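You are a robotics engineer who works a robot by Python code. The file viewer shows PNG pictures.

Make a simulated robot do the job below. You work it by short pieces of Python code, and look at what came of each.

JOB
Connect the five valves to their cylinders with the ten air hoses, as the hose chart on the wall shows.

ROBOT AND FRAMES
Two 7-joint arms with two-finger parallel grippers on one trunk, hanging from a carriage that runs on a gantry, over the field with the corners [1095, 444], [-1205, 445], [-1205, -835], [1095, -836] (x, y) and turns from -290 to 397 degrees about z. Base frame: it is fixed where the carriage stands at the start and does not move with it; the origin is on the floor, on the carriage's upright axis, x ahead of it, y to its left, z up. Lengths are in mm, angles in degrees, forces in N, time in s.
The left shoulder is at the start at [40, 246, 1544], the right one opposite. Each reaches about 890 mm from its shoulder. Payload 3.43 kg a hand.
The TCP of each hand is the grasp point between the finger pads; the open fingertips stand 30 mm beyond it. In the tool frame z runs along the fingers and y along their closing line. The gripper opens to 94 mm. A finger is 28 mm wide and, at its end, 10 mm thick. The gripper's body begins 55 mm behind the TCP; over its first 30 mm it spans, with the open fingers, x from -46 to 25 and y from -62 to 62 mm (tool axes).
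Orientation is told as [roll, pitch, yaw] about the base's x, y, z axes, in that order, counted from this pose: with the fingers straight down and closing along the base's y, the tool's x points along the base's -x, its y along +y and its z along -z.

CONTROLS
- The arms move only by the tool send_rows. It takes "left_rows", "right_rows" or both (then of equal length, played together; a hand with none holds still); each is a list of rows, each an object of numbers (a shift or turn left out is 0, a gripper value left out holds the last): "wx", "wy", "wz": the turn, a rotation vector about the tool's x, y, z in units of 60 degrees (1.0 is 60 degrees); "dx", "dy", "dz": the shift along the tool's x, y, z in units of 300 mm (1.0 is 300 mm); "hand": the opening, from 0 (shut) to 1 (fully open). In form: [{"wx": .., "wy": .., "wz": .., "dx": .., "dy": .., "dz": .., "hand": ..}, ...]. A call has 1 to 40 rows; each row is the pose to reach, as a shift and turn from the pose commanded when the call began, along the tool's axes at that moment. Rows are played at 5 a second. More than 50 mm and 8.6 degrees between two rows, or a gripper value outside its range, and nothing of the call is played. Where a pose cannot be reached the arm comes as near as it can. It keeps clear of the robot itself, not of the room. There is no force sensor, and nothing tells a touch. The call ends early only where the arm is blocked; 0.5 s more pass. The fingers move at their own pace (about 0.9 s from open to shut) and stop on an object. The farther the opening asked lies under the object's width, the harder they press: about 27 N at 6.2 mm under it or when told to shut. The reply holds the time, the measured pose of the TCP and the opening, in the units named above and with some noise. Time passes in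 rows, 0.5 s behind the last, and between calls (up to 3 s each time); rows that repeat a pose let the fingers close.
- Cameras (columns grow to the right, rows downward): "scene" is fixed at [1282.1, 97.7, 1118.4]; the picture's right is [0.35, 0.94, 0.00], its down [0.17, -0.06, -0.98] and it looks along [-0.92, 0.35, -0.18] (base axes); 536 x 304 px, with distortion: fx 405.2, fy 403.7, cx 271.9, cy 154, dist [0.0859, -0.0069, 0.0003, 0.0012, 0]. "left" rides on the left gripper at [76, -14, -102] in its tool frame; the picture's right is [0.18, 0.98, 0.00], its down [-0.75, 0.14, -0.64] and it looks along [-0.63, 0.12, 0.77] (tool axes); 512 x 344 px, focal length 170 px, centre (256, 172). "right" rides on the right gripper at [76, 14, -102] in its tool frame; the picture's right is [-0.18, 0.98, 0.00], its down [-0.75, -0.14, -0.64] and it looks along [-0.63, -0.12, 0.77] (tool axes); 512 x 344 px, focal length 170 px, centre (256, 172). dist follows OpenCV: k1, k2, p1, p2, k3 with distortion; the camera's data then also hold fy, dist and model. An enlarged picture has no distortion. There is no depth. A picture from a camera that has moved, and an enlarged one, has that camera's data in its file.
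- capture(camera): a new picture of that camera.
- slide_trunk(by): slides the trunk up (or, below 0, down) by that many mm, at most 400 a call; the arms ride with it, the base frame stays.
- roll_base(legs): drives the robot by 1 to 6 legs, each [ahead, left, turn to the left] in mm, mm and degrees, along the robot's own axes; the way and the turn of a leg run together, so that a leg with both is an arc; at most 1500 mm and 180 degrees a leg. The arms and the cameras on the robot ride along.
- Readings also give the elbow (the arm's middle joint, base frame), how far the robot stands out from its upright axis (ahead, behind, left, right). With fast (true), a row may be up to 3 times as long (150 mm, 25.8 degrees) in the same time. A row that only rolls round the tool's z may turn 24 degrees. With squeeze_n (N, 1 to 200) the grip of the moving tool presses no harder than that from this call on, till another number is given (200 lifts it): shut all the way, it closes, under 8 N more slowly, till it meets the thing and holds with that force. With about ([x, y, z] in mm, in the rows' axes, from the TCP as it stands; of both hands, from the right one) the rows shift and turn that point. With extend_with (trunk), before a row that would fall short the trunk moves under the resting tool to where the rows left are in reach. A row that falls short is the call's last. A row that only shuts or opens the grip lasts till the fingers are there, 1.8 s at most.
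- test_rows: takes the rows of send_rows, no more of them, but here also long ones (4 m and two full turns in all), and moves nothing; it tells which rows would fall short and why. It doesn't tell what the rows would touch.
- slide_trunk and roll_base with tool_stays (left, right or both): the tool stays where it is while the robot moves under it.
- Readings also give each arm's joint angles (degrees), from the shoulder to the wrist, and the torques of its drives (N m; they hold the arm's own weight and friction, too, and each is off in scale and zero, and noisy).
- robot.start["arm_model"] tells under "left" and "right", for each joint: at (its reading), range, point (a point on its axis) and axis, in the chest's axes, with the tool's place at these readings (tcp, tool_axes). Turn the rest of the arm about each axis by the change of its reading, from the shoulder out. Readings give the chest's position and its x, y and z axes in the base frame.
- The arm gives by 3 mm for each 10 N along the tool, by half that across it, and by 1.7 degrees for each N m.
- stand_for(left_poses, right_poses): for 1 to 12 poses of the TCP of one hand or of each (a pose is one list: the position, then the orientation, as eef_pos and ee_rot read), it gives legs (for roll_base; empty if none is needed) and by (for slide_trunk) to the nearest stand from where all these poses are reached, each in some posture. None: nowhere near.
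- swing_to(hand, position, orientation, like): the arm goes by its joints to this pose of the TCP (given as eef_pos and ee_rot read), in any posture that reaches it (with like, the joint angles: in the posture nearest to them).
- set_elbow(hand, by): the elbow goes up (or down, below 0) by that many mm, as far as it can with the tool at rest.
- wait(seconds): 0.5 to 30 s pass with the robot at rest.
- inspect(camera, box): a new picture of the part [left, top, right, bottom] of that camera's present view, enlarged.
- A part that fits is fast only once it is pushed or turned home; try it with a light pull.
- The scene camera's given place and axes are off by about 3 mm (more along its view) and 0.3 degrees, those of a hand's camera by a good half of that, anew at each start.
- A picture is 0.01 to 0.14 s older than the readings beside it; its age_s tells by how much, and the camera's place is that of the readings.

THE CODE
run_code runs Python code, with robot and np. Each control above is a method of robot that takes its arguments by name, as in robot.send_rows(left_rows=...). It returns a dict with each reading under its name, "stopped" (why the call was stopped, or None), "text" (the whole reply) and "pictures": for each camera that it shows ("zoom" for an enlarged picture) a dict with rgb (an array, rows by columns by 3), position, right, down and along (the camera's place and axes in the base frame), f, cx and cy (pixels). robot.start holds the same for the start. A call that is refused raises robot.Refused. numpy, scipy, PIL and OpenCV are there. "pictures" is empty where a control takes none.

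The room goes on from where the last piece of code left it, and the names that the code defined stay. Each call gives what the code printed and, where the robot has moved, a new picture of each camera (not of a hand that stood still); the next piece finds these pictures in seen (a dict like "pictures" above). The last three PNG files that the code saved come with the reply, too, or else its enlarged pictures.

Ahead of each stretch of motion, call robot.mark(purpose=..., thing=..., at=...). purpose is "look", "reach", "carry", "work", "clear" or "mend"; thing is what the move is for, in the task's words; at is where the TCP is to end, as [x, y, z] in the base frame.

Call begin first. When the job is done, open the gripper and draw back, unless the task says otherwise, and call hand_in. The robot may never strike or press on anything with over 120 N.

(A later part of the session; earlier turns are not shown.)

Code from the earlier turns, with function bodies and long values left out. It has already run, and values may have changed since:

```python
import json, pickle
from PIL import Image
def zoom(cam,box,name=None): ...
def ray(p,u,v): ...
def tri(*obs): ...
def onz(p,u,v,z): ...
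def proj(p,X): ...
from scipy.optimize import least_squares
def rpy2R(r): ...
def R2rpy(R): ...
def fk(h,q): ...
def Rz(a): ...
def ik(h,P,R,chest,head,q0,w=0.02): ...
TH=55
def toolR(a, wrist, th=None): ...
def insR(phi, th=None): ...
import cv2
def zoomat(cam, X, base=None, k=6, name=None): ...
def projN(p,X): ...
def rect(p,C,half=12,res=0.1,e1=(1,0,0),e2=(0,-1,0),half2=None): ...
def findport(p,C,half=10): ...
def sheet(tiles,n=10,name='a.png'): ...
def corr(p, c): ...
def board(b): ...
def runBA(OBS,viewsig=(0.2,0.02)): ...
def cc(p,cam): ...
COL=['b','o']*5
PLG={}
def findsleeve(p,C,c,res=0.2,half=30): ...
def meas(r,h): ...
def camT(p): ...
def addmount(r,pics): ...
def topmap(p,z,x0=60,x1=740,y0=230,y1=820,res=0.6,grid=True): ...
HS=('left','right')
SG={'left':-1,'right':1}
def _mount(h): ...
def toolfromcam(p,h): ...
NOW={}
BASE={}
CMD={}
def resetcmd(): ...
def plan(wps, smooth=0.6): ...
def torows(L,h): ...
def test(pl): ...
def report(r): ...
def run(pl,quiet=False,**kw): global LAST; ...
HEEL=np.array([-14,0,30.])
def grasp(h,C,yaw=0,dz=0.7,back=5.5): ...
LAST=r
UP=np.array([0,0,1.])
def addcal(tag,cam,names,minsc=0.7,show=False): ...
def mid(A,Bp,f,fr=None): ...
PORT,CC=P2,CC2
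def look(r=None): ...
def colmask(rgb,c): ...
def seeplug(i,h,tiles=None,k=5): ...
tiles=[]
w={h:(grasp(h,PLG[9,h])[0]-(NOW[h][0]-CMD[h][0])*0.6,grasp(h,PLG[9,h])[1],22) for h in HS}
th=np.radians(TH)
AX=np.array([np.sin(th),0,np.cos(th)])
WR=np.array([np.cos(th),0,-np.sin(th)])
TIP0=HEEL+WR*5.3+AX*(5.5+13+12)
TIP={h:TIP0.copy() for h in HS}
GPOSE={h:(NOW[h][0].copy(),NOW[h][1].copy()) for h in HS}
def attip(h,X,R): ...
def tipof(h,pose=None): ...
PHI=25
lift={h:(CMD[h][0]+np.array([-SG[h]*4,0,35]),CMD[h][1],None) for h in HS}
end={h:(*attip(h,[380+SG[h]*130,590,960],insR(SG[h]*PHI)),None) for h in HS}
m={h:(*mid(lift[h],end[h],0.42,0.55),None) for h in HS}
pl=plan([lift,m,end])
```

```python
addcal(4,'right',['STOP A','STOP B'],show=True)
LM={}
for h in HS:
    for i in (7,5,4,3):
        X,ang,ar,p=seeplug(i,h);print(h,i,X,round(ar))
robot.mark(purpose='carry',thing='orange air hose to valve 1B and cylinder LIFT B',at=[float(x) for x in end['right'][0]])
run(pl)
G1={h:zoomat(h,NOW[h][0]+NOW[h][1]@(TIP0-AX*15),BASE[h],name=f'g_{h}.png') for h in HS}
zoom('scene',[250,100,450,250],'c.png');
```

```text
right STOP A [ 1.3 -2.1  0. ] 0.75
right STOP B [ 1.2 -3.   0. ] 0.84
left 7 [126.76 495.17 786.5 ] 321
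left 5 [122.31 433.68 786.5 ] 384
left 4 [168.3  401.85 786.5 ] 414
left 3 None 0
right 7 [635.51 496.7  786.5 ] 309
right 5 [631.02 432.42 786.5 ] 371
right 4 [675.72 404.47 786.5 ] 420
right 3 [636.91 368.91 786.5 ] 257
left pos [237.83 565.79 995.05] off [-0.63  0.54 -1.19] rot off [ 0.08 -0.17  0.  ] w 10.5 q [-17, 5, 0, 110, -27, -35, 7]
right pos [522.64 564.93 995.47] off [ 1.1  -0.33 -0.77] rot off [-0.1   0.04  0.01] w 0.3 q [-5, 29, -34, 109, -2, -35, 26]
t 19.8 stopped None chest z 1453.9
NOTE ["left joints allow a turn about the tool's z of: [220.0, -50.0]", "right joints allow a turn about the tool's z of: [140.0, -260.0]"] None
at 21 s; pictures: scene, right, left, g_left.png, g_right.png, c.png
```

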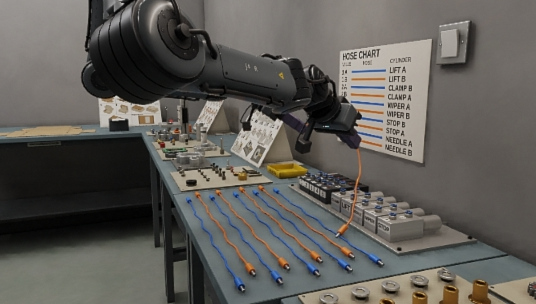

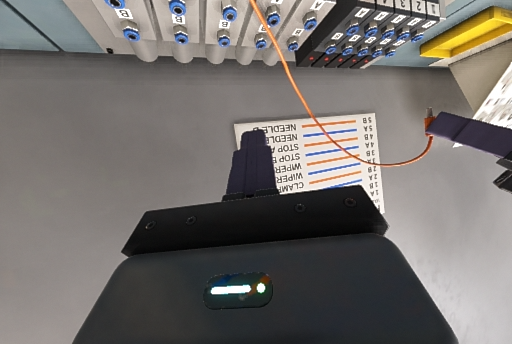

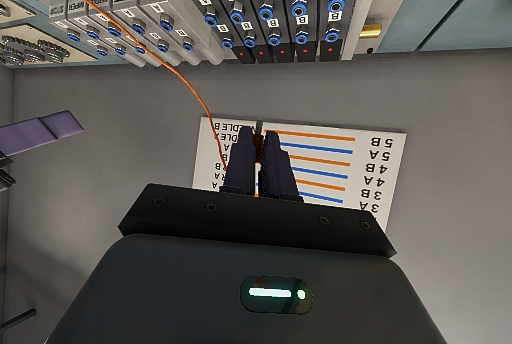

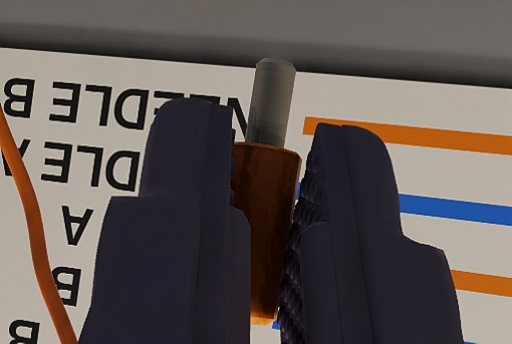

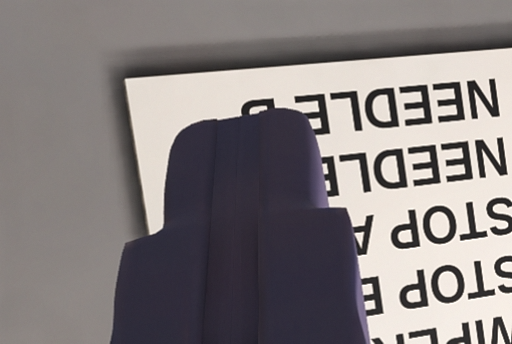

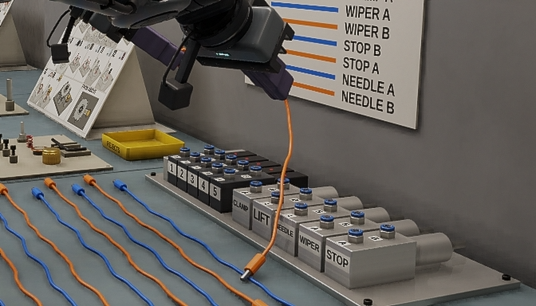

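```python
import os,glob
print(sorted(os.listdir('.'))[-30:])
def gam(im,g=0.6): return np.clip((im/255.)**g*255,0,255).astype(np.uint8)
def big(im,f=2): return cv2.resize(im,None,fx=f,fy=f,interpolation=cv2.INTER_CUBIC)
def dots(im,p,pts,f=2,col=(0,255,0),r=2):
    for X in pts: cv2.circle(im,tuple(np.round((projN(p,X)-0.0)*f-0.5).astype(int)),r,col,-1)
P,R=NOW['left'];p=cc(zoomat('right',P+R@(TIP0-AX*20),BASE['right']),'right');im=big(gam(p['rgb']))
dots(im,p,[P+R@np.array([x,y,30]) for x in(-14,14) for y in(-15.3,-5.3,5.3,15.3)]);dots(im,p,[P+R@(TIP0-AX*s) for s in(0,12,38)],col=(255,0,0))
Image.fromarray(im).save('a.png');PL=p
p=cc(zoomat('scene',[540,545,810],BASE['scene']),'scene');Image.fromarray(big(p['rgb'])).save('b.png');PS=p
```

```text
['.link', '.mark', '.new', '.shown', 'a.png', 'b.png', 'c.png', 'chart.png', 'g_left.png', 'g_right.png', 'now.json', 'pics', 'printed.txt', 'z1.png', 'z2.png']
at 21 s; pictures: a.png, b.png
```

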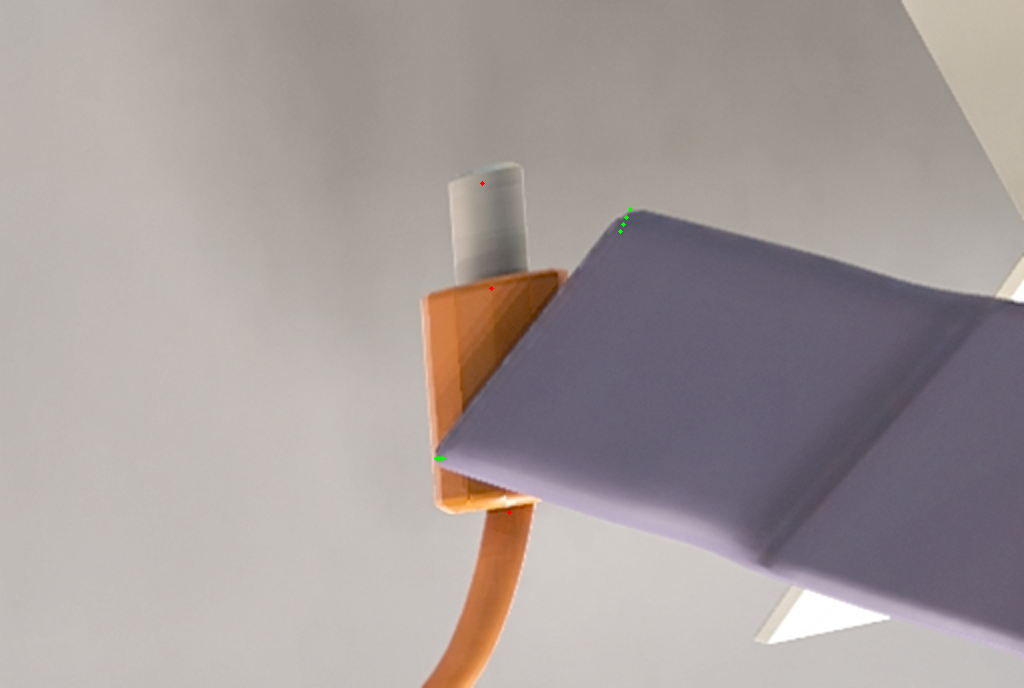

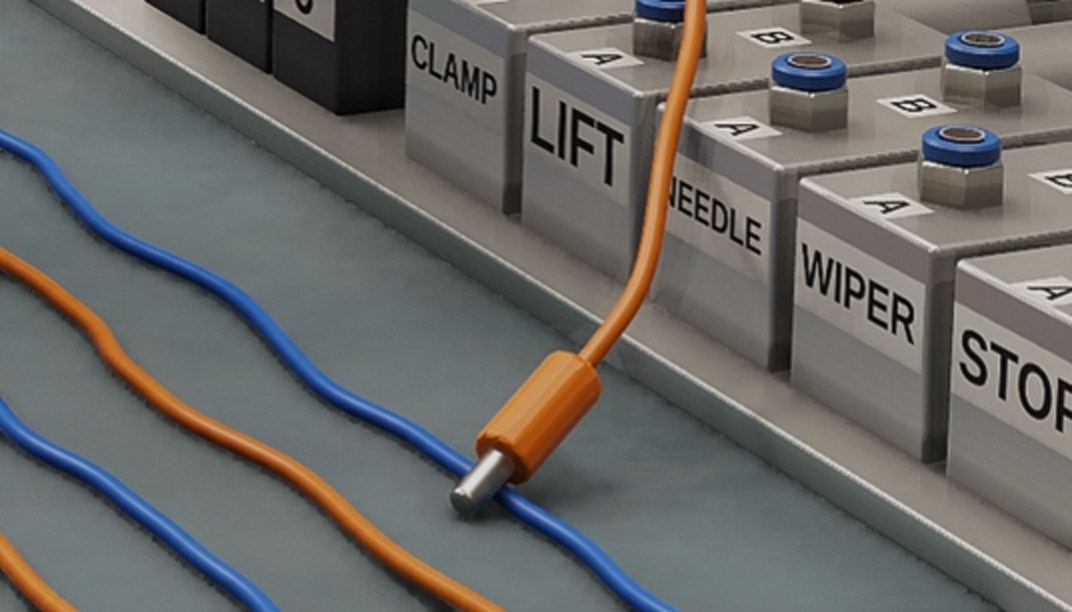

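```python
fs=sorted(os.listdir('pics'));print(fs[-28:])
im=Image.open('pics/'+fs[-1]);print(im.info)
```

```text
['143_zoom.json', '143_zoom.png', '144_zoom.json', '144_zoom.png', '145_zoom.json', '145_zoom.png', '147_left.json', '147_left.png', '148_right.json', '148_right.png', '149_scene.json', '149_scene.png', '150_zoom.json', '150_zoom.png', '151_zoom.json', '151_zoom.png', '152_zoom.json', '152_zoom.png', '153_left.json', '153_left.png', '153_right.json', '153_right.png', '153_scene.json', '153_scene.png', '154_zoom.json', '154_zoom.png', '155_zoom.json', '155_zoom.png']
{}
at 21 s; pictures: none, as the robot has not moved
```

```python
def loadpic(n):
    j=json.load(open(f'pics/{n}.json'));p={k:(np.array(v,float) if isinstance(v,list) else v) for k,v in j.items()};p['rgb']=np.array(Image.open(f'pics/{n}.png').convert('RGB'));return p
sc=[]
for f in fs:
    if f.endswith('zoom.json') and int(f[:3])>95:
        j=json.load(open('pics/'+f))
        if j['position'][0]>1200: sc.append(f[:-5]);print(f,j)
p=cc(loadpic(sc[1]),'scene');im=big(gam(p['rgb']),3)
Pc,Rc=grasp('right',PLG[9,'right']);Pc=np.array([623.4,561.62,813.58])
dots(im,p,[Pc+Rc@np.array([x,y,30]) for x in(-14,14) for y in(-15.3,-5.3,5.3,15.3)],3)
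Pm=GPOSE['right'][0];dots(im,p,[Pm+Rc@np.array([x,y,30]) for x in(-14,14) for y in(-15.3,-5.3,5.3,15.3)],3,(255,0,0))
dots(im,p,[np.array([634.9+s,561.6,786]) for s in (13,25)],3,(0,255,255))
Image.fromarray(im[200:800,400:1300]).save('a.png')
```

```text
121_zoom.json {'position': [1282.1, 97.7, 1118.4], 'right': [0.3539, 0.9353, 0.0], 'down': [0.1713, -0.0648, -0.9831], 'along': [-0.9195, 0.3479, -0.1832], 'f': 2431.2, 'cx': -340.1, 'cy': -344.8, 'age_s': 0.071}
130_zoom.json {'position': [1282.1, 97.7, 1118.4], 'right': [0.3539, 0.9353, 0.0], 'down': [0.1713, -0.0648, -0.9831], 'along': [-0.9195, 0.3479, -0.1832], 'f': 2431.2, 'cx': -339.6, 'cy': -373.9, 'age_s': 0.055}
152_zoom.json {'position': [1282.1, 97.7, 1118.4], 'right': [0.3539, 0.9353, 0.0], 'down': [0.1713, -0.0648, -0.9831], 'along': [-0.9195, 0.3479, -0.1832], 'f': 827.7, 'cx': 111.5, 'cy': 110.4, 'age_s': 0.036}
155_zoom.json {'position': [1282.1, 97.7, 1118.4], 'right': [0.3539, 0.9353, 0.0], 'down': [0.1713, -0.0648, -0.9831], 'along': [-0.9195, 0.3479, -0.1832], 'f': 2431.2, 'cx': -152.2, 'cy': -245.1, 'age_s': 0.036}
at 21 s; pictures: a.png
```

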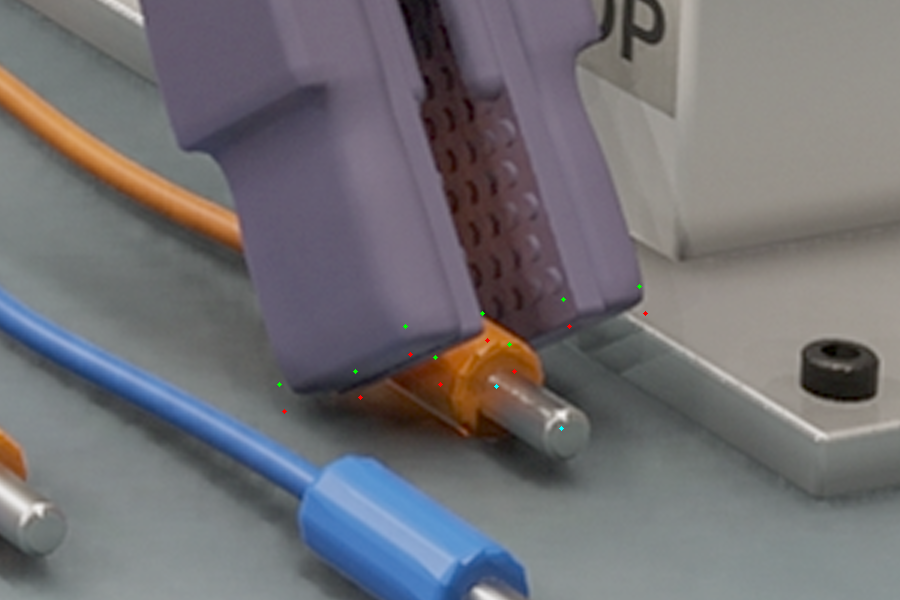

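```python
from skimage.morphology import skeletonize
```

```text
Traceback (most recent call last):
  File "code29", line 2, in <module>
    from skimage.morphology import skeletonize
ModuleNotFoundError: No module named 'skimage'
at 21 s; pictures: none, as the robot has not moved
```

```python
VL=cc(zoom('left',[40,0,296,172]),'left');VR=cc(zoom('right',[220,0,476,172]),'right');VS=cc(zoom('scene',[270,130,440,250]),'scene')
Image.fromarray(big(VL['rgb'])).save('a.png');Image.fromarray(big(VR['rgb'])).save('b.png');Image.fromarray(big(VS['rgb'])).save('c.png')
# loose plug from the scene view: tip end, sleeve front, sleeve back
def fitplug(obs,x0):
    def f(x):
        a=np.array([np.cos(x[3])*np.cos(x[4]),np.sin(x[3])*np.cos(x[4]),np.sin(x[4])]);r=[]
        for p,s,uv in obs: r.append(projN(p,x[:3]-a*s)-np.array(uv))
        return np.concatenate(r+[[(x[2]-x0[2])/1.0]])
    s=least_squares(f,x0);x=s.x
    return x[:3],np.array([np.cos(x[3])*np.cos(x[4]),np.sin(x[3])*np.cos(x[4]),np.sin(x[4])]),s.fun
print(fitplug([(PS,0,(464/2,500/2)),(PS,12,(502/2,459/2)),(PS,38,(578/2,373/2))],np.array([560,520,783,-0.5,-0.5])))
```

```text
(array([554.26, 519.12, 783.  ]), array([ 0.39, -0.84, -0.39]), array([ 0.3 , -0.05, -0.44,  0.07,  0.14, -0.02,  0.  ]))
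at 21 s; pictures: a.png, b.png, c.png
```

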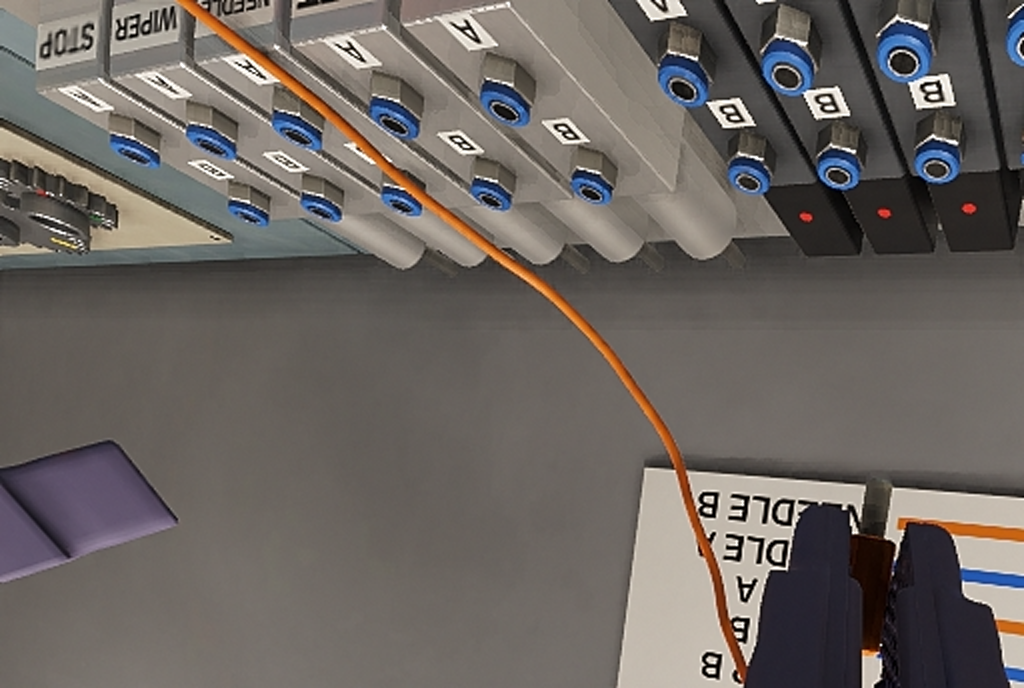

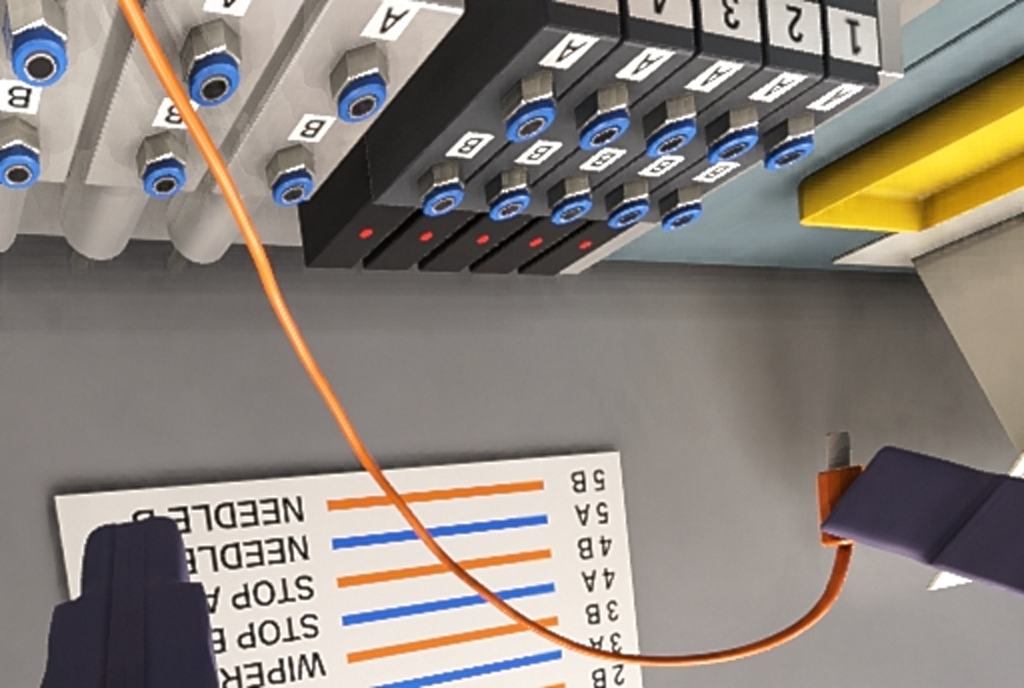

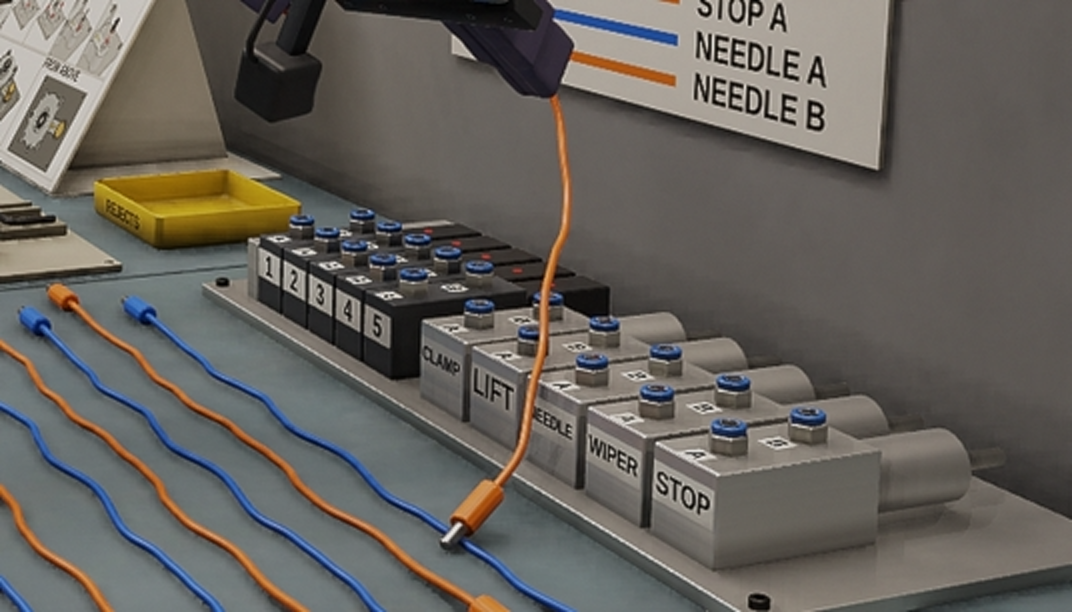

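```python
def polyd(pts,uv):
    pts=np.array(pts,float);a=pts[:-1];b=pts[1:];t=np.clip(((uv-a)*(b-a)).sum(1)/((b-a)**2).sum(1),0,1)
    return np.linalg.norm(a+t[:,None]*(b-a)-uv,axis=1).min()
hr=np.array([(125,0),(180,100),(235,205),(275,305),(330,400),(395,500),(480,590),(570,645),(660,662),(760,645),(830,595),(843,545)])/2
hs=np.array([(555,98),(565,170),(565,215),(548,280),(541,360),(524,440),(500,483)])/2
hl=np.array([(185,0),(300,95),(400,180),(490,250),(550,292),(610,358),(668,440),(695,520),(720,600),(745,680)])/2
for uv in hr:
    o,d=ray(VR,*uv);ts=np.arange(80,450,0.5)
    e1=[polyd(hl,projN(VL,o+d*t)) for t in ts];e2=[polyd(hs,projN(VS,o+d*t)) for t in ts]
    i,j=np.argmin(e1),np.argmin(e2);print(o+d*ts[i],round(e1[i],1),'|',o+d*ts[j],round(e2[j],1))
for uv in hl[:3]:
    o,d=ray(VL,*uv);ts=np.arange(80,500,0.5);e2=[polyd(hs,projN(VS,o+d*t)) for t in ts];j=np.argmin(e2);print('L',o+d*ts[j],round(e2[j],1))
```

```text
[487.95 604.63 836.81] 0.0 | [487.47 605.66 835.83] 0.1
[470.19 617.07 848.88] 0.0 | [469.62 618.14 848.  ] 0.1
[446.98 634.75 863.97] 0.2 | [446.98 634.75 863.97] 0.0
[419.5  662.28 879.96] 0.1 | [423.03 656.89 882.7 ] 0.0
[390.16 677.5  909.01] 0.2 | [391.3  675.95 909.55] 0.1
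[360.63 682.41 949.89] 0.2 | [348.78 696.41 947.46] 15.2
[330.99 672.3  993.03] 0.3 | [329.21 674.05 993.04] 64.8
[ 308.99  651.12 1020.94] 12.5 | [ 377.96  594.64 1012.97] 99.5
[ 296.26  624.9  1030.44] 34.5 | [ 438.57  527.85 1009.71] 118.0
[ 282.6   599.78 1026.9 ] 38.2 | [ 494.26  481.37 1000.24] 127.8
[ 272.99  584.19 1012.06] 14.3 | [491.89 477.51 996.57] 131.8
[274.37 579.25 996.11] 0.3 | [491.34 476.72 992.65] 131.9
L [509.25 587.79 822.71] 0.2
L [484.77 607.72 838.99] 0.0
L [458.91 625.59 856.63] 0.2
at 21 s; pictures: none, as the robot has not moved
```

```python
def unit(v): v=np.array(v,float);return v/np.linalg.norm(v)
def graspfree(tip,a,h_=9,back=23,th=TH,w=None):
    a=unit(a);w=unit(UP-a*a[2]) if w is None else unit(np.array(w)-a*(a@np.array(w)));R=toolR(a,w,th)
    heel=np.array(tip,float)-a*(12+back)-w*h_
    return heel-R@HEEL,R
tip=np.array([554.3,519.1,783]);a=unit([0.43,-0.81,-0.40])
P,R=graspfree(tip,a);print(P,R2rpy(R),P+R@HEEL)
robot.mark(purpose='mend',thing='slipped end of the orange air hose',at=[float(x) for x in P])
w1={'right':(P-R[:,2]*85,R,34)};w2={'right':(P-R[:,2]*32,R,34),'v':110}
pl=plan([w1,w2]);r=test(pl)
if 'every row' in r['text']:
    run(pl)
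    V1=cc(zoomat('right',tip-a*20,BASE['right']),'right');V2=cc(zoomat('scene',tip-a*20,BASE['scene']),'scene')
    for nm,p in (('a.png',V1),('b.png',V2)):
        im=big(gam(p['rgb'],0.8));dots(im,p,[tip-a*s for s in (0,12,38)]);Image.fromarray(im).save(nm)
```

```text
[541.22 543.75 820.92] [  0.    11.43 117.96] [537.57 550.61 788.74]
test: 14 rows every row is in reach
left pos [238.03 565.69 994.72] off [-0.43  0.44 -1.52] rot off [ 0.02 -0.14 -0.05] w 10.5 q [-17, 5, 0, 110, -27, -35, 7]
right pos [538.33 548.65 852.15] off [ 0.09 -0.7  -0.14] rot off [-0.01  0.11 -0.  ] w 33.9 q [23, 1, -16, 54, -58, -85, 42]
t 24.6 stopped None chest z 1453.9
NOTE ["right joints allow a turn about the tool's z of: [230.0, -300.0]"] None
at 25 s; pictures: scene, right, a.png, b.png
```

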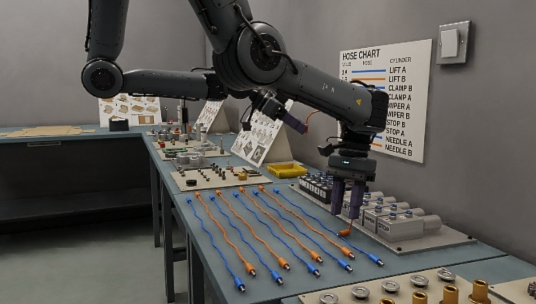

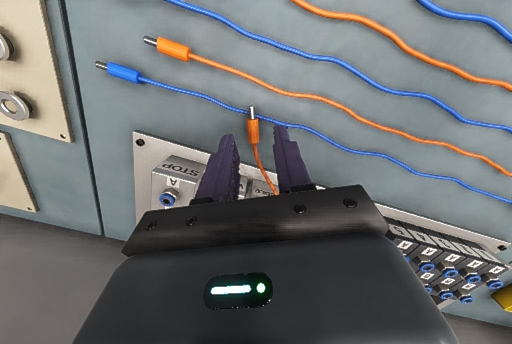

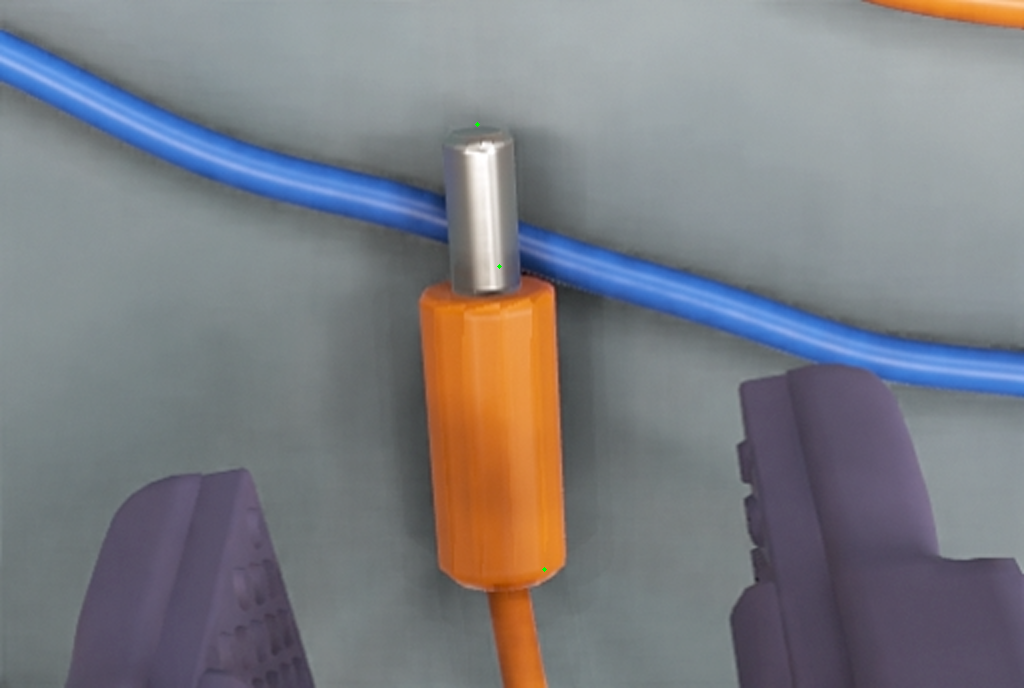

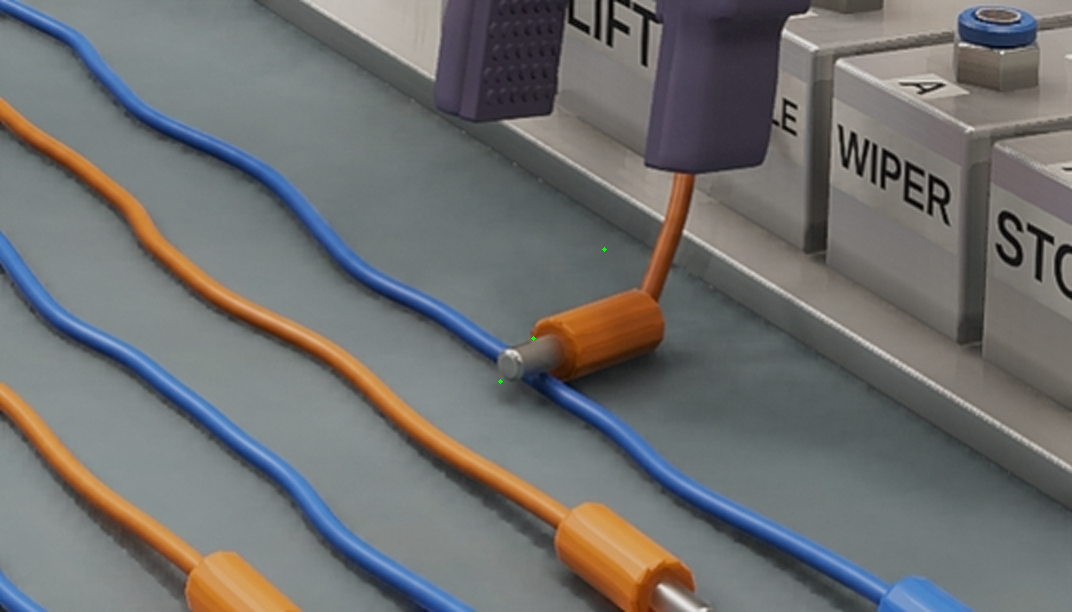

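```python
def fitplug(obs):
    def f(x):
        a=np.array([np.cos(x[3])*np.cos(x[4]),np.sin(x[3])*np.cos(x[4]),np.sin(x[4])])
        return np.concatenate([projN(p,x[:3]-a*s)-np.array(uv) for p,s,uv in obs])
    p,s,uv=obs[0];s=least_squares(f,np.r_[onz(p,*uv,790),-1,0]);x=s.x
    return x[:3],np.array([np.cos(x[3])*np.cos(x[4]),np.sin(x[3])*np.cos(x[4]),np.sin(x[4])]),s.fun
tip,a,res=fitplug([(V1,0,(479/2,135/2)),(V1,12,(486/2,293/2)),(V1,38,(502/2,572/2)),(V2,0,(510/2,365/2)),(V2,12,(552/2,352/2)),(V2,38,(645/2,317/2))]);print(tip,a,res)
VL2=cc(zoom('left',[40,0,296,172]),'left');Image.fromarray(np.hstack([VL['rgb'],VL2['rgb']])).save('a.png')
VS2=cc(zoom('scene',[270,95,440,250]),'scene');Image.fromarray(big(VS2['rgb'])).save('b.png')
```

```text
[553.88 520.16 785.41] [ 0.34 -0.94  0.01] [-0.85  4.05 -0.61 -2.28 -1.28  0.56 -2.6   0.99 -2.03 -0.48 -3.06  0.21]
at 25 s; pictures: a.png, b.png
```

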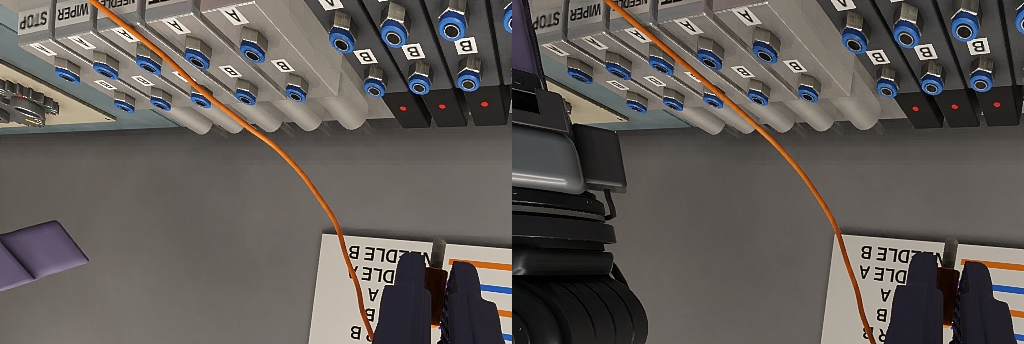

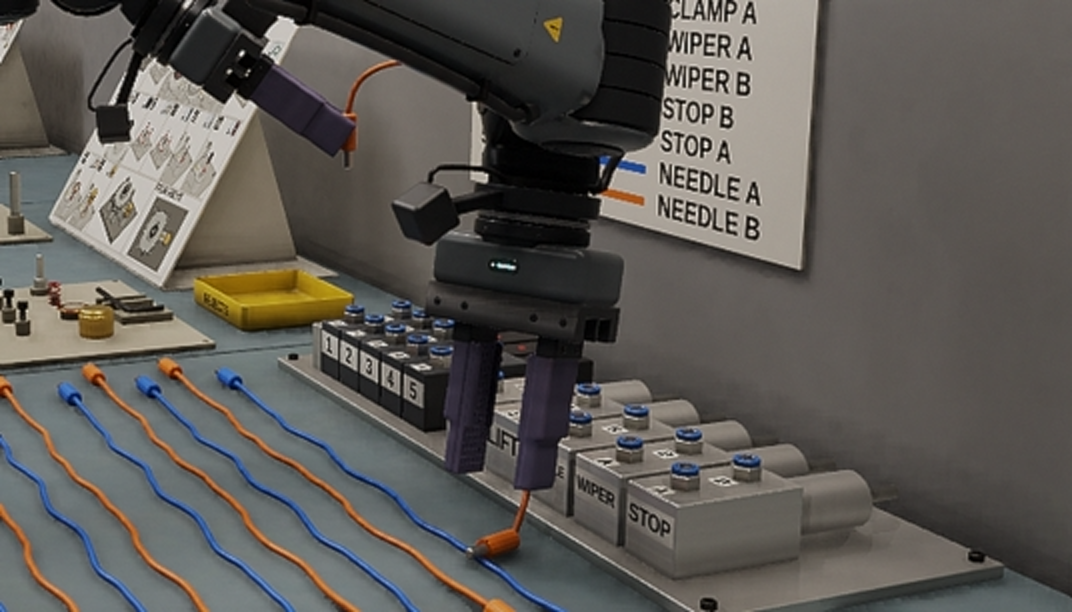

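```python
a=unit([a[0],a[1],0]);tip=np.array([553.9,520.2,785.8]);THR=68
P,R=graspfree(tip,a,h_=6.0,back=23.5,th=THR);print(P,R2rpy(R),P+R@HEEL,'box',P+R@np.array([-46,0,-55]),[P+R@np.array([-25,y,-55]) for y in(-55,55)])
w1={'right':(P+UP*16,R,28),'w':25};w2={'right':(P,R,28),'v':45}
pl=plan([w1,w2],smooth=0.4);r=test(pl)
if 'every row' in r['text']:
    pl['right'].append(pl['right'][-1]);pl['right'].append((P,R,0.0))
    run(pl)
    TIP['right']=R.T@(tip-P)
    V1=cc(zoomat('right',tip-a*15,BASE['right']),'right');V2=cc(zoomat('scene',tip-a*20,BASE['scene']),'scene')
    for nm,p in (('a.png',V1),('b.png',V2)):
        im=big(gam(p['rgb'],0.8));dots(im,p,[tip-a*s for s in (0,12,38)]);dots(im,p,[P+R@np.array([x,y,30]) for x in(-14,14) for y in(-15.3,-5.3,5.3,15.3)],col=(255,0,0));Image.fromarray(im).save(nm)
```

```text
[542.35 551.92 812.86] [  0.  22. 110.] [541.76 553.56 779.8 ] box [520.71 611.36 846.62] [array([579.06, 611.88, 854.49]), array([475.69, 574.25, 854.49])]
test: 7 rows every row is in reach
left pos [238.03 565.69 994.73] off [-0.43  0.44 -1.51] rot off [ 0.02 -0.14 -0.05] w 10.5 q [-17, 5, 0, 110, -27, -35, 7]
right pos [541.93 552.67 813.  ] off [-0.42  0.75  0.14] rot off [-0.38 -0.12  0.32] w 10.6 q [36, -4, -20, 23, -38, -79, 32]
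t 26.9 stopped None chest z 1453.9
NOTE ["right joints allow a turn about the tool's z of: [210.0, -210.0]"] None
at 27 s; pictures: scene, right, a.png, b.png
```

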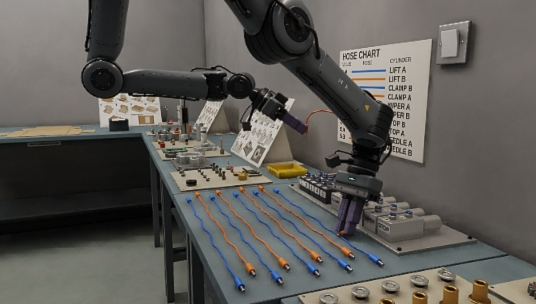

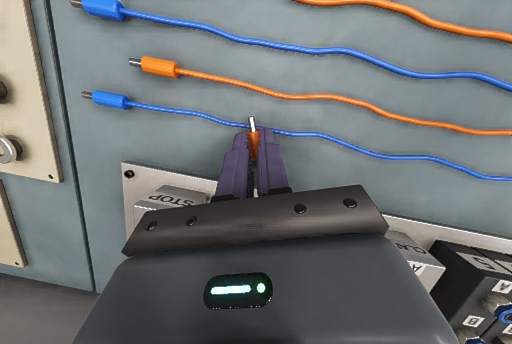

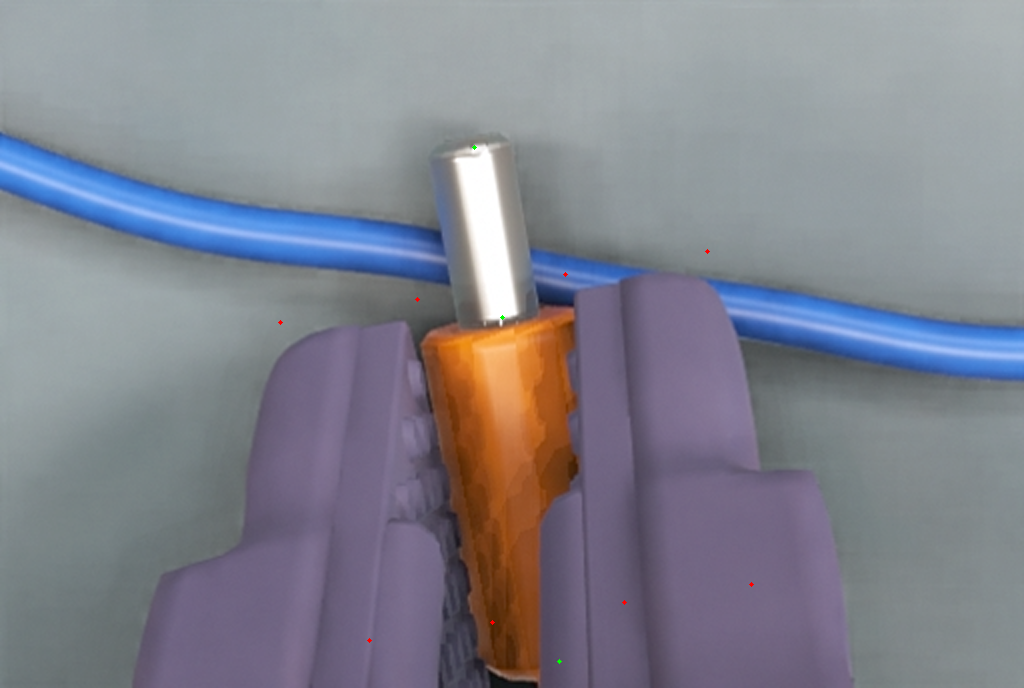

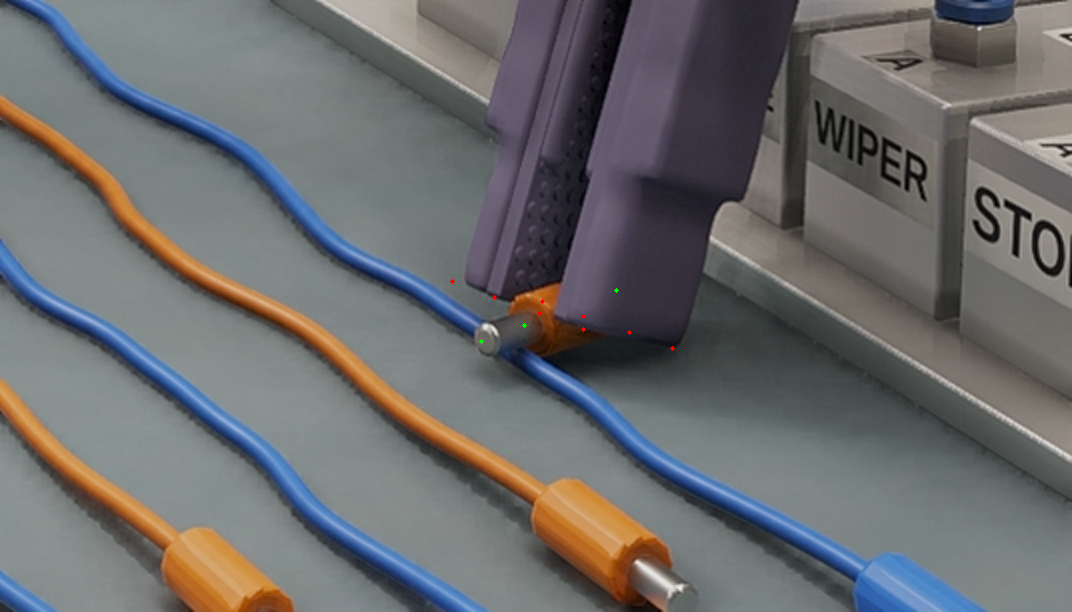

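```python
def inhand(h,th=None):
    # fixed enlarged view of the held plug
    return zoom(h,[213,108,298,165])
IH0=inhand('right')
hv={'left':attip('left',PORT['1B']+UP*14,insR(-PHI)),'right':attip('right',PORT['LIFT B']+UP*14,insR(PHI,THR))}
robot.mark(purpose='carry',thing='orange air hose to valve 1B and cylinder LIFT B',at=[float(x) for x in hv['right'][0]])
run(plan([{'right':(CMD['right'][0]+UP*35,CMD['right'][1],None),'v':60}],smooth=0.4))
IH1=inhand('right');Image.fromarray(np.hstack([IH0['rgb'],IH1['rgb']])).save('a.png')
if LAST['right_width']>8:
    m={'right':(*attip('right',[490,600,915],mid(CMD['right'],hv['right'],0.8)[1]),None),'left':(*attip('left',[228,620,935],insR(-PHI)),None),'w':30}
    m2={h:(hv[h][0]+UP*22+np.array([0,0,0]),hv[h][1],None) for h in HS};m2['v']=110;m2['w']=30
    e={h:(*hv[h],None) for h in HS};e['v']=60
    pl=plan([m,m2,e]);r=test(pl)
    if 'every row' in r['text']:
        run(pl);IH2=inhand('right');Image.fromarray(np.hstack([IH0['rgb'],IH1['rgb'],IH2['rgb']])).save('a.png')
```

```text
left pos [238.03 565.79 994.82] off [-0.43  0.54 -1.42] rot off [ 0.02 -0.14 -0.05] w 10.5 q [-17, 5, 0, 110, -27, -35, 7]
right pos [543.03 552.48 847.51] off [ 0.68  0.56 -0.35] rot off [-0.16 -0.06  0.23] w 10.6 q [32, -3, -13, 35, -53, -89, 44]
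t 28.4 stopped None chest z 1452.8
NOTE ["right joints allow a turn about the tool's z of: [240.0, -230.0]"] None
test: 21 rows every row is in reach
left pos [192.69 635.   891.38] off [ 0.54  0.03 -0.33] rot off [ 0.09 -0.18 -0.17] w 10.5 q [-3, 8, 1, 79, -27, -19, 2]
right pos [468.69 636.1  887.94] off [-0.4   0.79 -1.36] rot off [ 0.01 -0.03  0.04] w 10.6 q [11, 17, -51, 70, 14, -3, 27]
t 32.7 stopped None chest z 1452.6
NOTE ["left joints allow a turn about the tool's z of: [270.0, -80.0]", "right joints allow a turn about the tool's z of: [160.0, -270.0]"] None
at 33 s; pictures: scene, right, left, a.png
```

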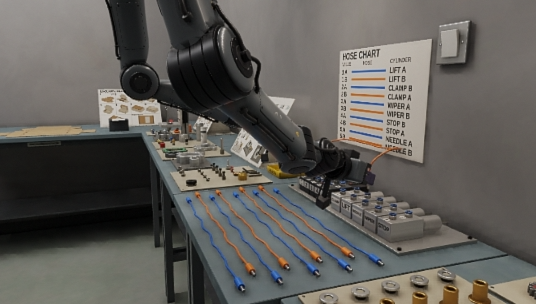

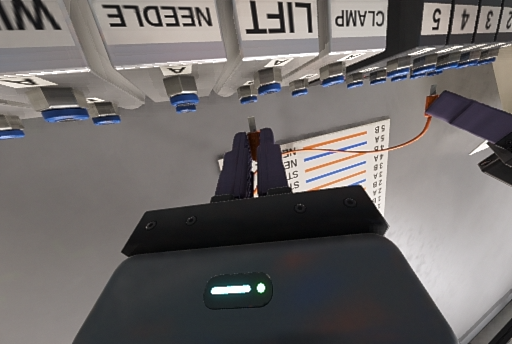

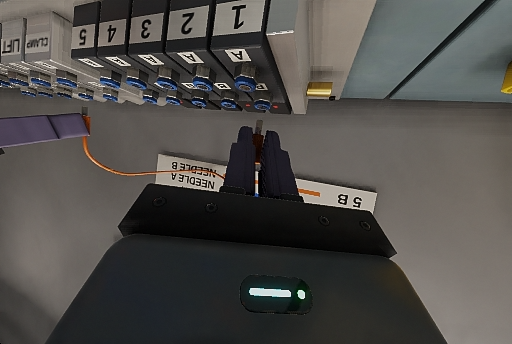

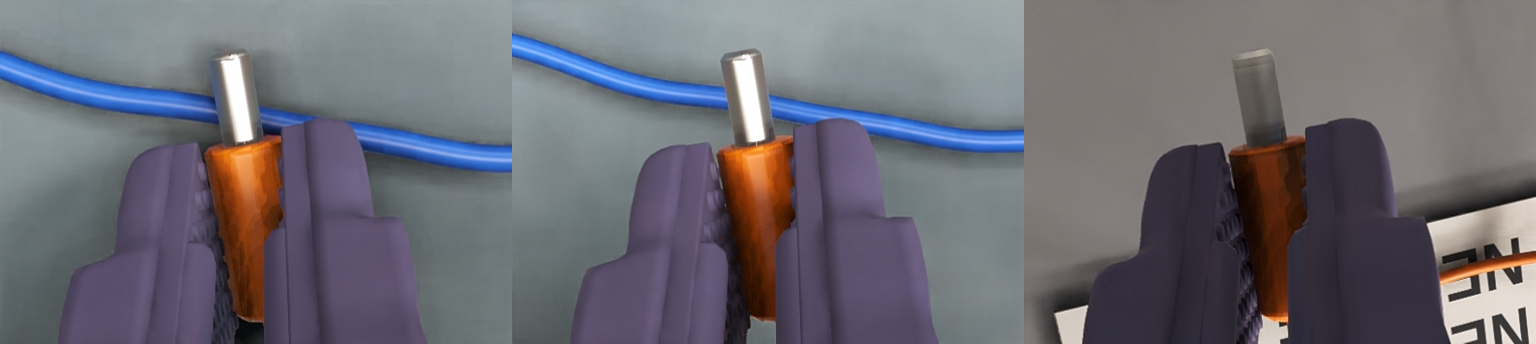

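```python
def sideview(cam,X,half=14,up=22,down=14,res=0.08,p=None):
    # picture rectified onto the upright plane through X that faces the camera
    p=p or cc(zoomat(cam,X+UP*(up-down)/2,BASE[cam]),cam)
    d=X-p['position'];d[2]=0;d=unit(d);e1=np.array([d[1],-d[0],0])
    im=rect(p,X+UP*(up-down)/2,half,res,e1=e1,e2=(0,0,-1),half2=(up+down)/2)
    return im,e1,p
def align_sheet(targets,name='a.png',up=32,down=12,g=0.6):
    tiles=[];info={}
    for h,n in targets.items():
        for cam in (h,'right' if h=='left' else 'left','scene'):
            X=PORT[n];im,e1,p=sideview(cam,X,up=up,down=down,res=0.1);im=gam(im,g).copy()
            cx,cy=140,int(up/0.1)
            for k in range(-12,13,2): cv2.line(im,(cx+k*10,im.shape[0]-8-(6 if k==0 else 0)),(cx+k*10,im.shape[0]),(255,255,0),1)
            cv2.circle(im,(cx,cy),2,(0,255,0),-1)
            t=tipof(h);o,d=p['position'],unit(t-p['position']);nrm=np.cross(e1,UP);tt=o+d*((X-o)@nrm)/(d@nrm)
            cv2.circle(im,(int(round(cx+((tt-X)@e1)*10)),int(round(cy-(tt-X)[2]*10))),2,(255,0,0),-1)
            cv2.putText(im,f'{h} by {cam}',(2,12),0,0.45,(255,255,255));tiles.append(im);info[h,cam]=(e1,p,im)
            print(h,cam,'e1',e1)
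    sheet(tiles,3,name);return info
TG={'left':'1B','right':'LIFT B'}
info=align_sheet(TG)
```

```text
left left e1 [ 0.95 -0.33  0.  ]
left right e1 [0.42 0.91 0.  ]
left scene e1 [0.46 0.89 0.  ]
right right e1 [0.94 0.34 0.  ]
right left e1 [ 0.43 -0.9   0.  ]
right scene e1 [0.56 0.83 0.  ]
at 33 s; pictures: a.png
```

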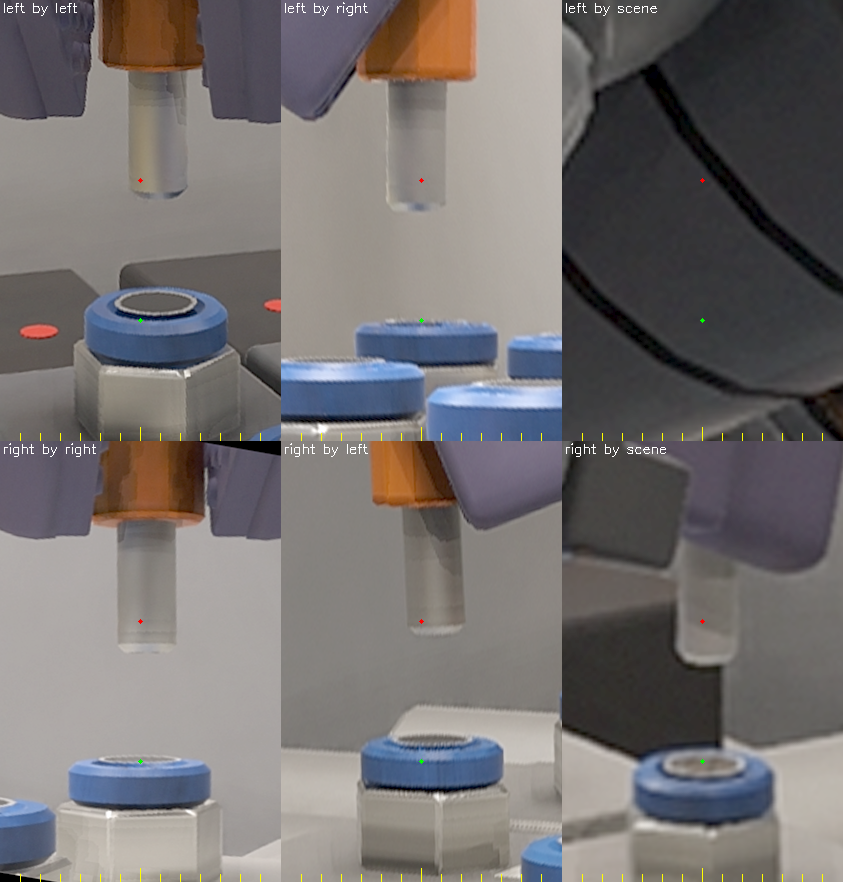

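```python
import time
def solve(info,h,offs):
    A=np.array([info[h,c][0][:2] for c in offs]);b=np.array(list(offs.values()));d=np.linalg.lstsq(A,b,rcond=None)[0]
    print(h,'offset',d,'res',A@d-b);return np.r_[d,0]
def settip(h,n,d,gap):
    # the measured tip, in the commanded frame
    P,R=CMD[h];TIP[h]=R.T@(PORT[n]+d+UP*gap-P)
settip('left','1B',solve(info,'left',{'left':0.15,'right':-1.1}),11.1)
settip('right','LIFT B',solve(info,'right',{'right':0.7,'left':0.45,'scene':0.3}),10.7)
print(TIP,TIP0)
RI={'left':insR(-PHI),'right':insR(PHI,THR+2.3)}
e={h:(*attip(h,PORT[TG[h]]+UP*2,RI[h]),None) for h in HS};e['v']=25
run(plan([e],smooth=0.4))
info=align_sheet(TG,up=26,down=10)
```

```text
left offset [-0.22 -1.11] res [ 0. -0.]
right offset [ 0.77 -0.14] res [-0.02  0.01  0.02]
{'left': array([17.03, -0.27, 43.91]), 'right': array([24.39, -0.64, 38.55])} [14.02  0.   43.15]
left pos [192.12 636.04 881.4 ] off [-0.26 -0.04 -1.2 ] rot off [ 0.11 -0.21 -0.06] w 10.5 q [-2, 8, 1, 76, -26, -18, 1]
right pos [469.11 633.81 879.06] off [ 0.17 -0.32 -0.45] rot off [-0.25 -0.19  0.1 ] w 10.6 q [11, 16, -51, 66, 16, 2, 27]
t 33.8 stopped None chest z 1452.6
NOTE ["left joints allow a turn about the tool's z of: [270.0, -80.0]", "right joints allow a turn about the tool's z of: [170.0, -270.0]"] None
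left left e1 [ 0.94 -0.33  0.  ]
left right e1 [0.43 0.9  0.  ]
left scene e1 [0.46 0.89 0.  ]
right right e1 [0.94 0.33 0.  ]
right left e1 [ 0.43 -0.9   0.  ]
right scene e1 [0.56 0.83 0.  ]
at 34 s; pictures: scene, right, left, a.png
```

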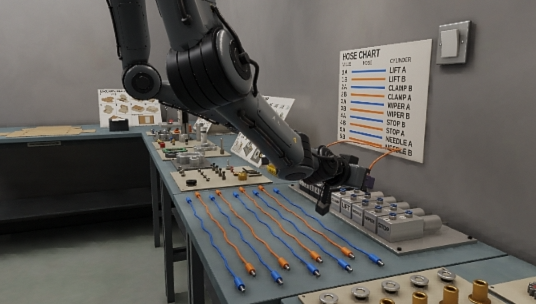

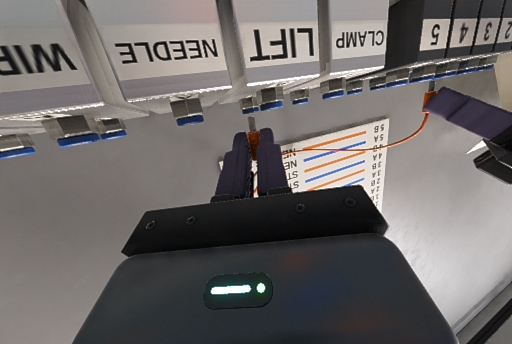

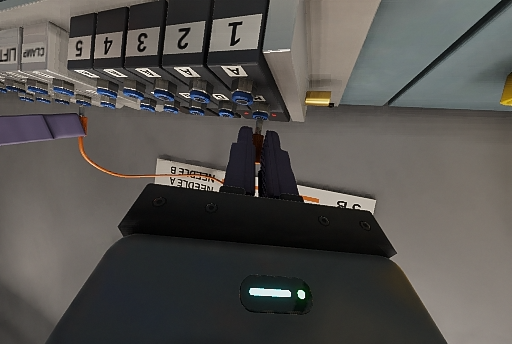

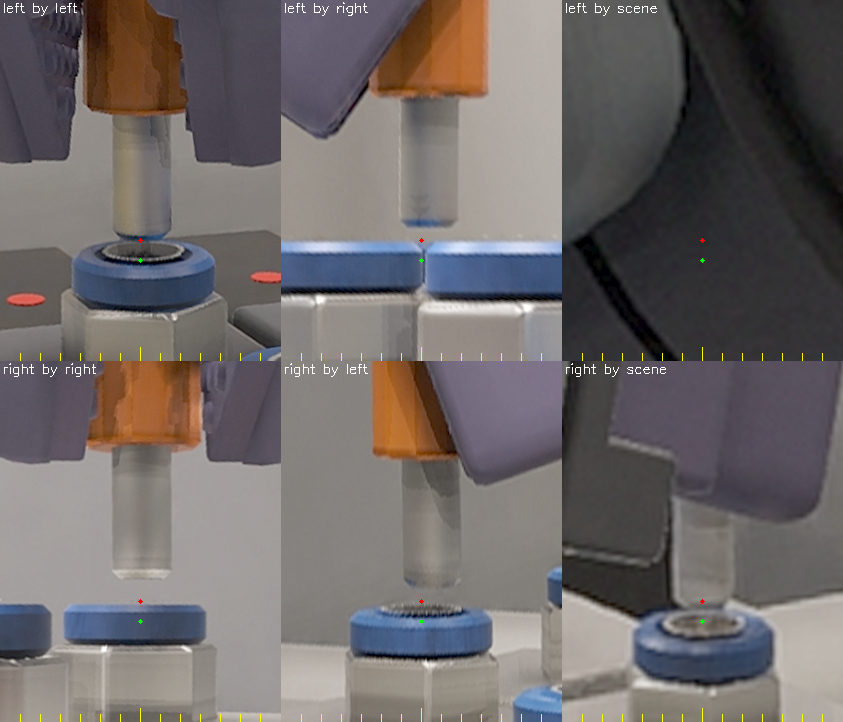

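```python
settip('right','LIFT B',solve(info,'right',{'right':0.7,'left':1.0,'scene':0.0}),2.4)
settip('left','1B',np.array([-0.19,0.07,0]),1.5)
robot.mark(purpose='work',thing='push the orange hose ends into valve 1B and LIFT B',at=[float(x) for x in attip('right',PORT['LIFT B']-UP*13,RI['right'])[0]])
e0={h:(*attip(h,PORT[TG[h]]+UP*1,RI[h]),None) for h in HS};e0['t']=0.3
e={h:(*attip(h,PORT[TG[h]]-UP*14,RI[h]),None) for h in HS};e['v']=14
T0={h:np.array(LAST[h+'_joint torques']) for h in HS}
run(plan([e0,e],smooth=0.3))
for h in HS: print(np.array(LAST[h+'_joint torques'])-T0[h])
info=align_sheet(TG,up=26,down=10)
```

```text
right offset [ 0.97 -0.65] res [-0.01  0.    0.01]
left pos [191.85 635.61 870.7 ] off [-0.72 -0.4   3.59] rot off [ 0.53 -0.4  -0.27] w 10.5 q [-1, 8, 1, 74, -26, -15, 0]
right pos [467.66 634.96 865.26] off [-0.31  0.17  2.16] rot off [ 0.53  0.06 -0.21] w 10.6 q [12, 14, -51, 61, 16, 5, 27]
t 36.1 stopped None chest z 1452.7
NOTE ["left joints allow a turn about the tool's z of: [270.0, -80.0]", "right joints allow a turn about the tool's z of: [170.0, -270.0]"] None
[-2.85  0.27 -0.37 -3.38  0.56 -1.33  0.01]
[-1.84  0.18 -1.19 -3.86 -1.17 -1.41 -0.02]
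left left e1 [ 0.94 -0.34  0.  ]
left right e1 [0.42 0.91 0.  ]
left scene e1 [0.46 0.89 0.  ]
right right e1 [0.94 0.33 0.  ]
right left e1 [ 0.43 -0.9   0.  ]
right scene e1 [0.56 0.83 0.  ]
at 36 s; pictures: scene, right, left, a.png
```

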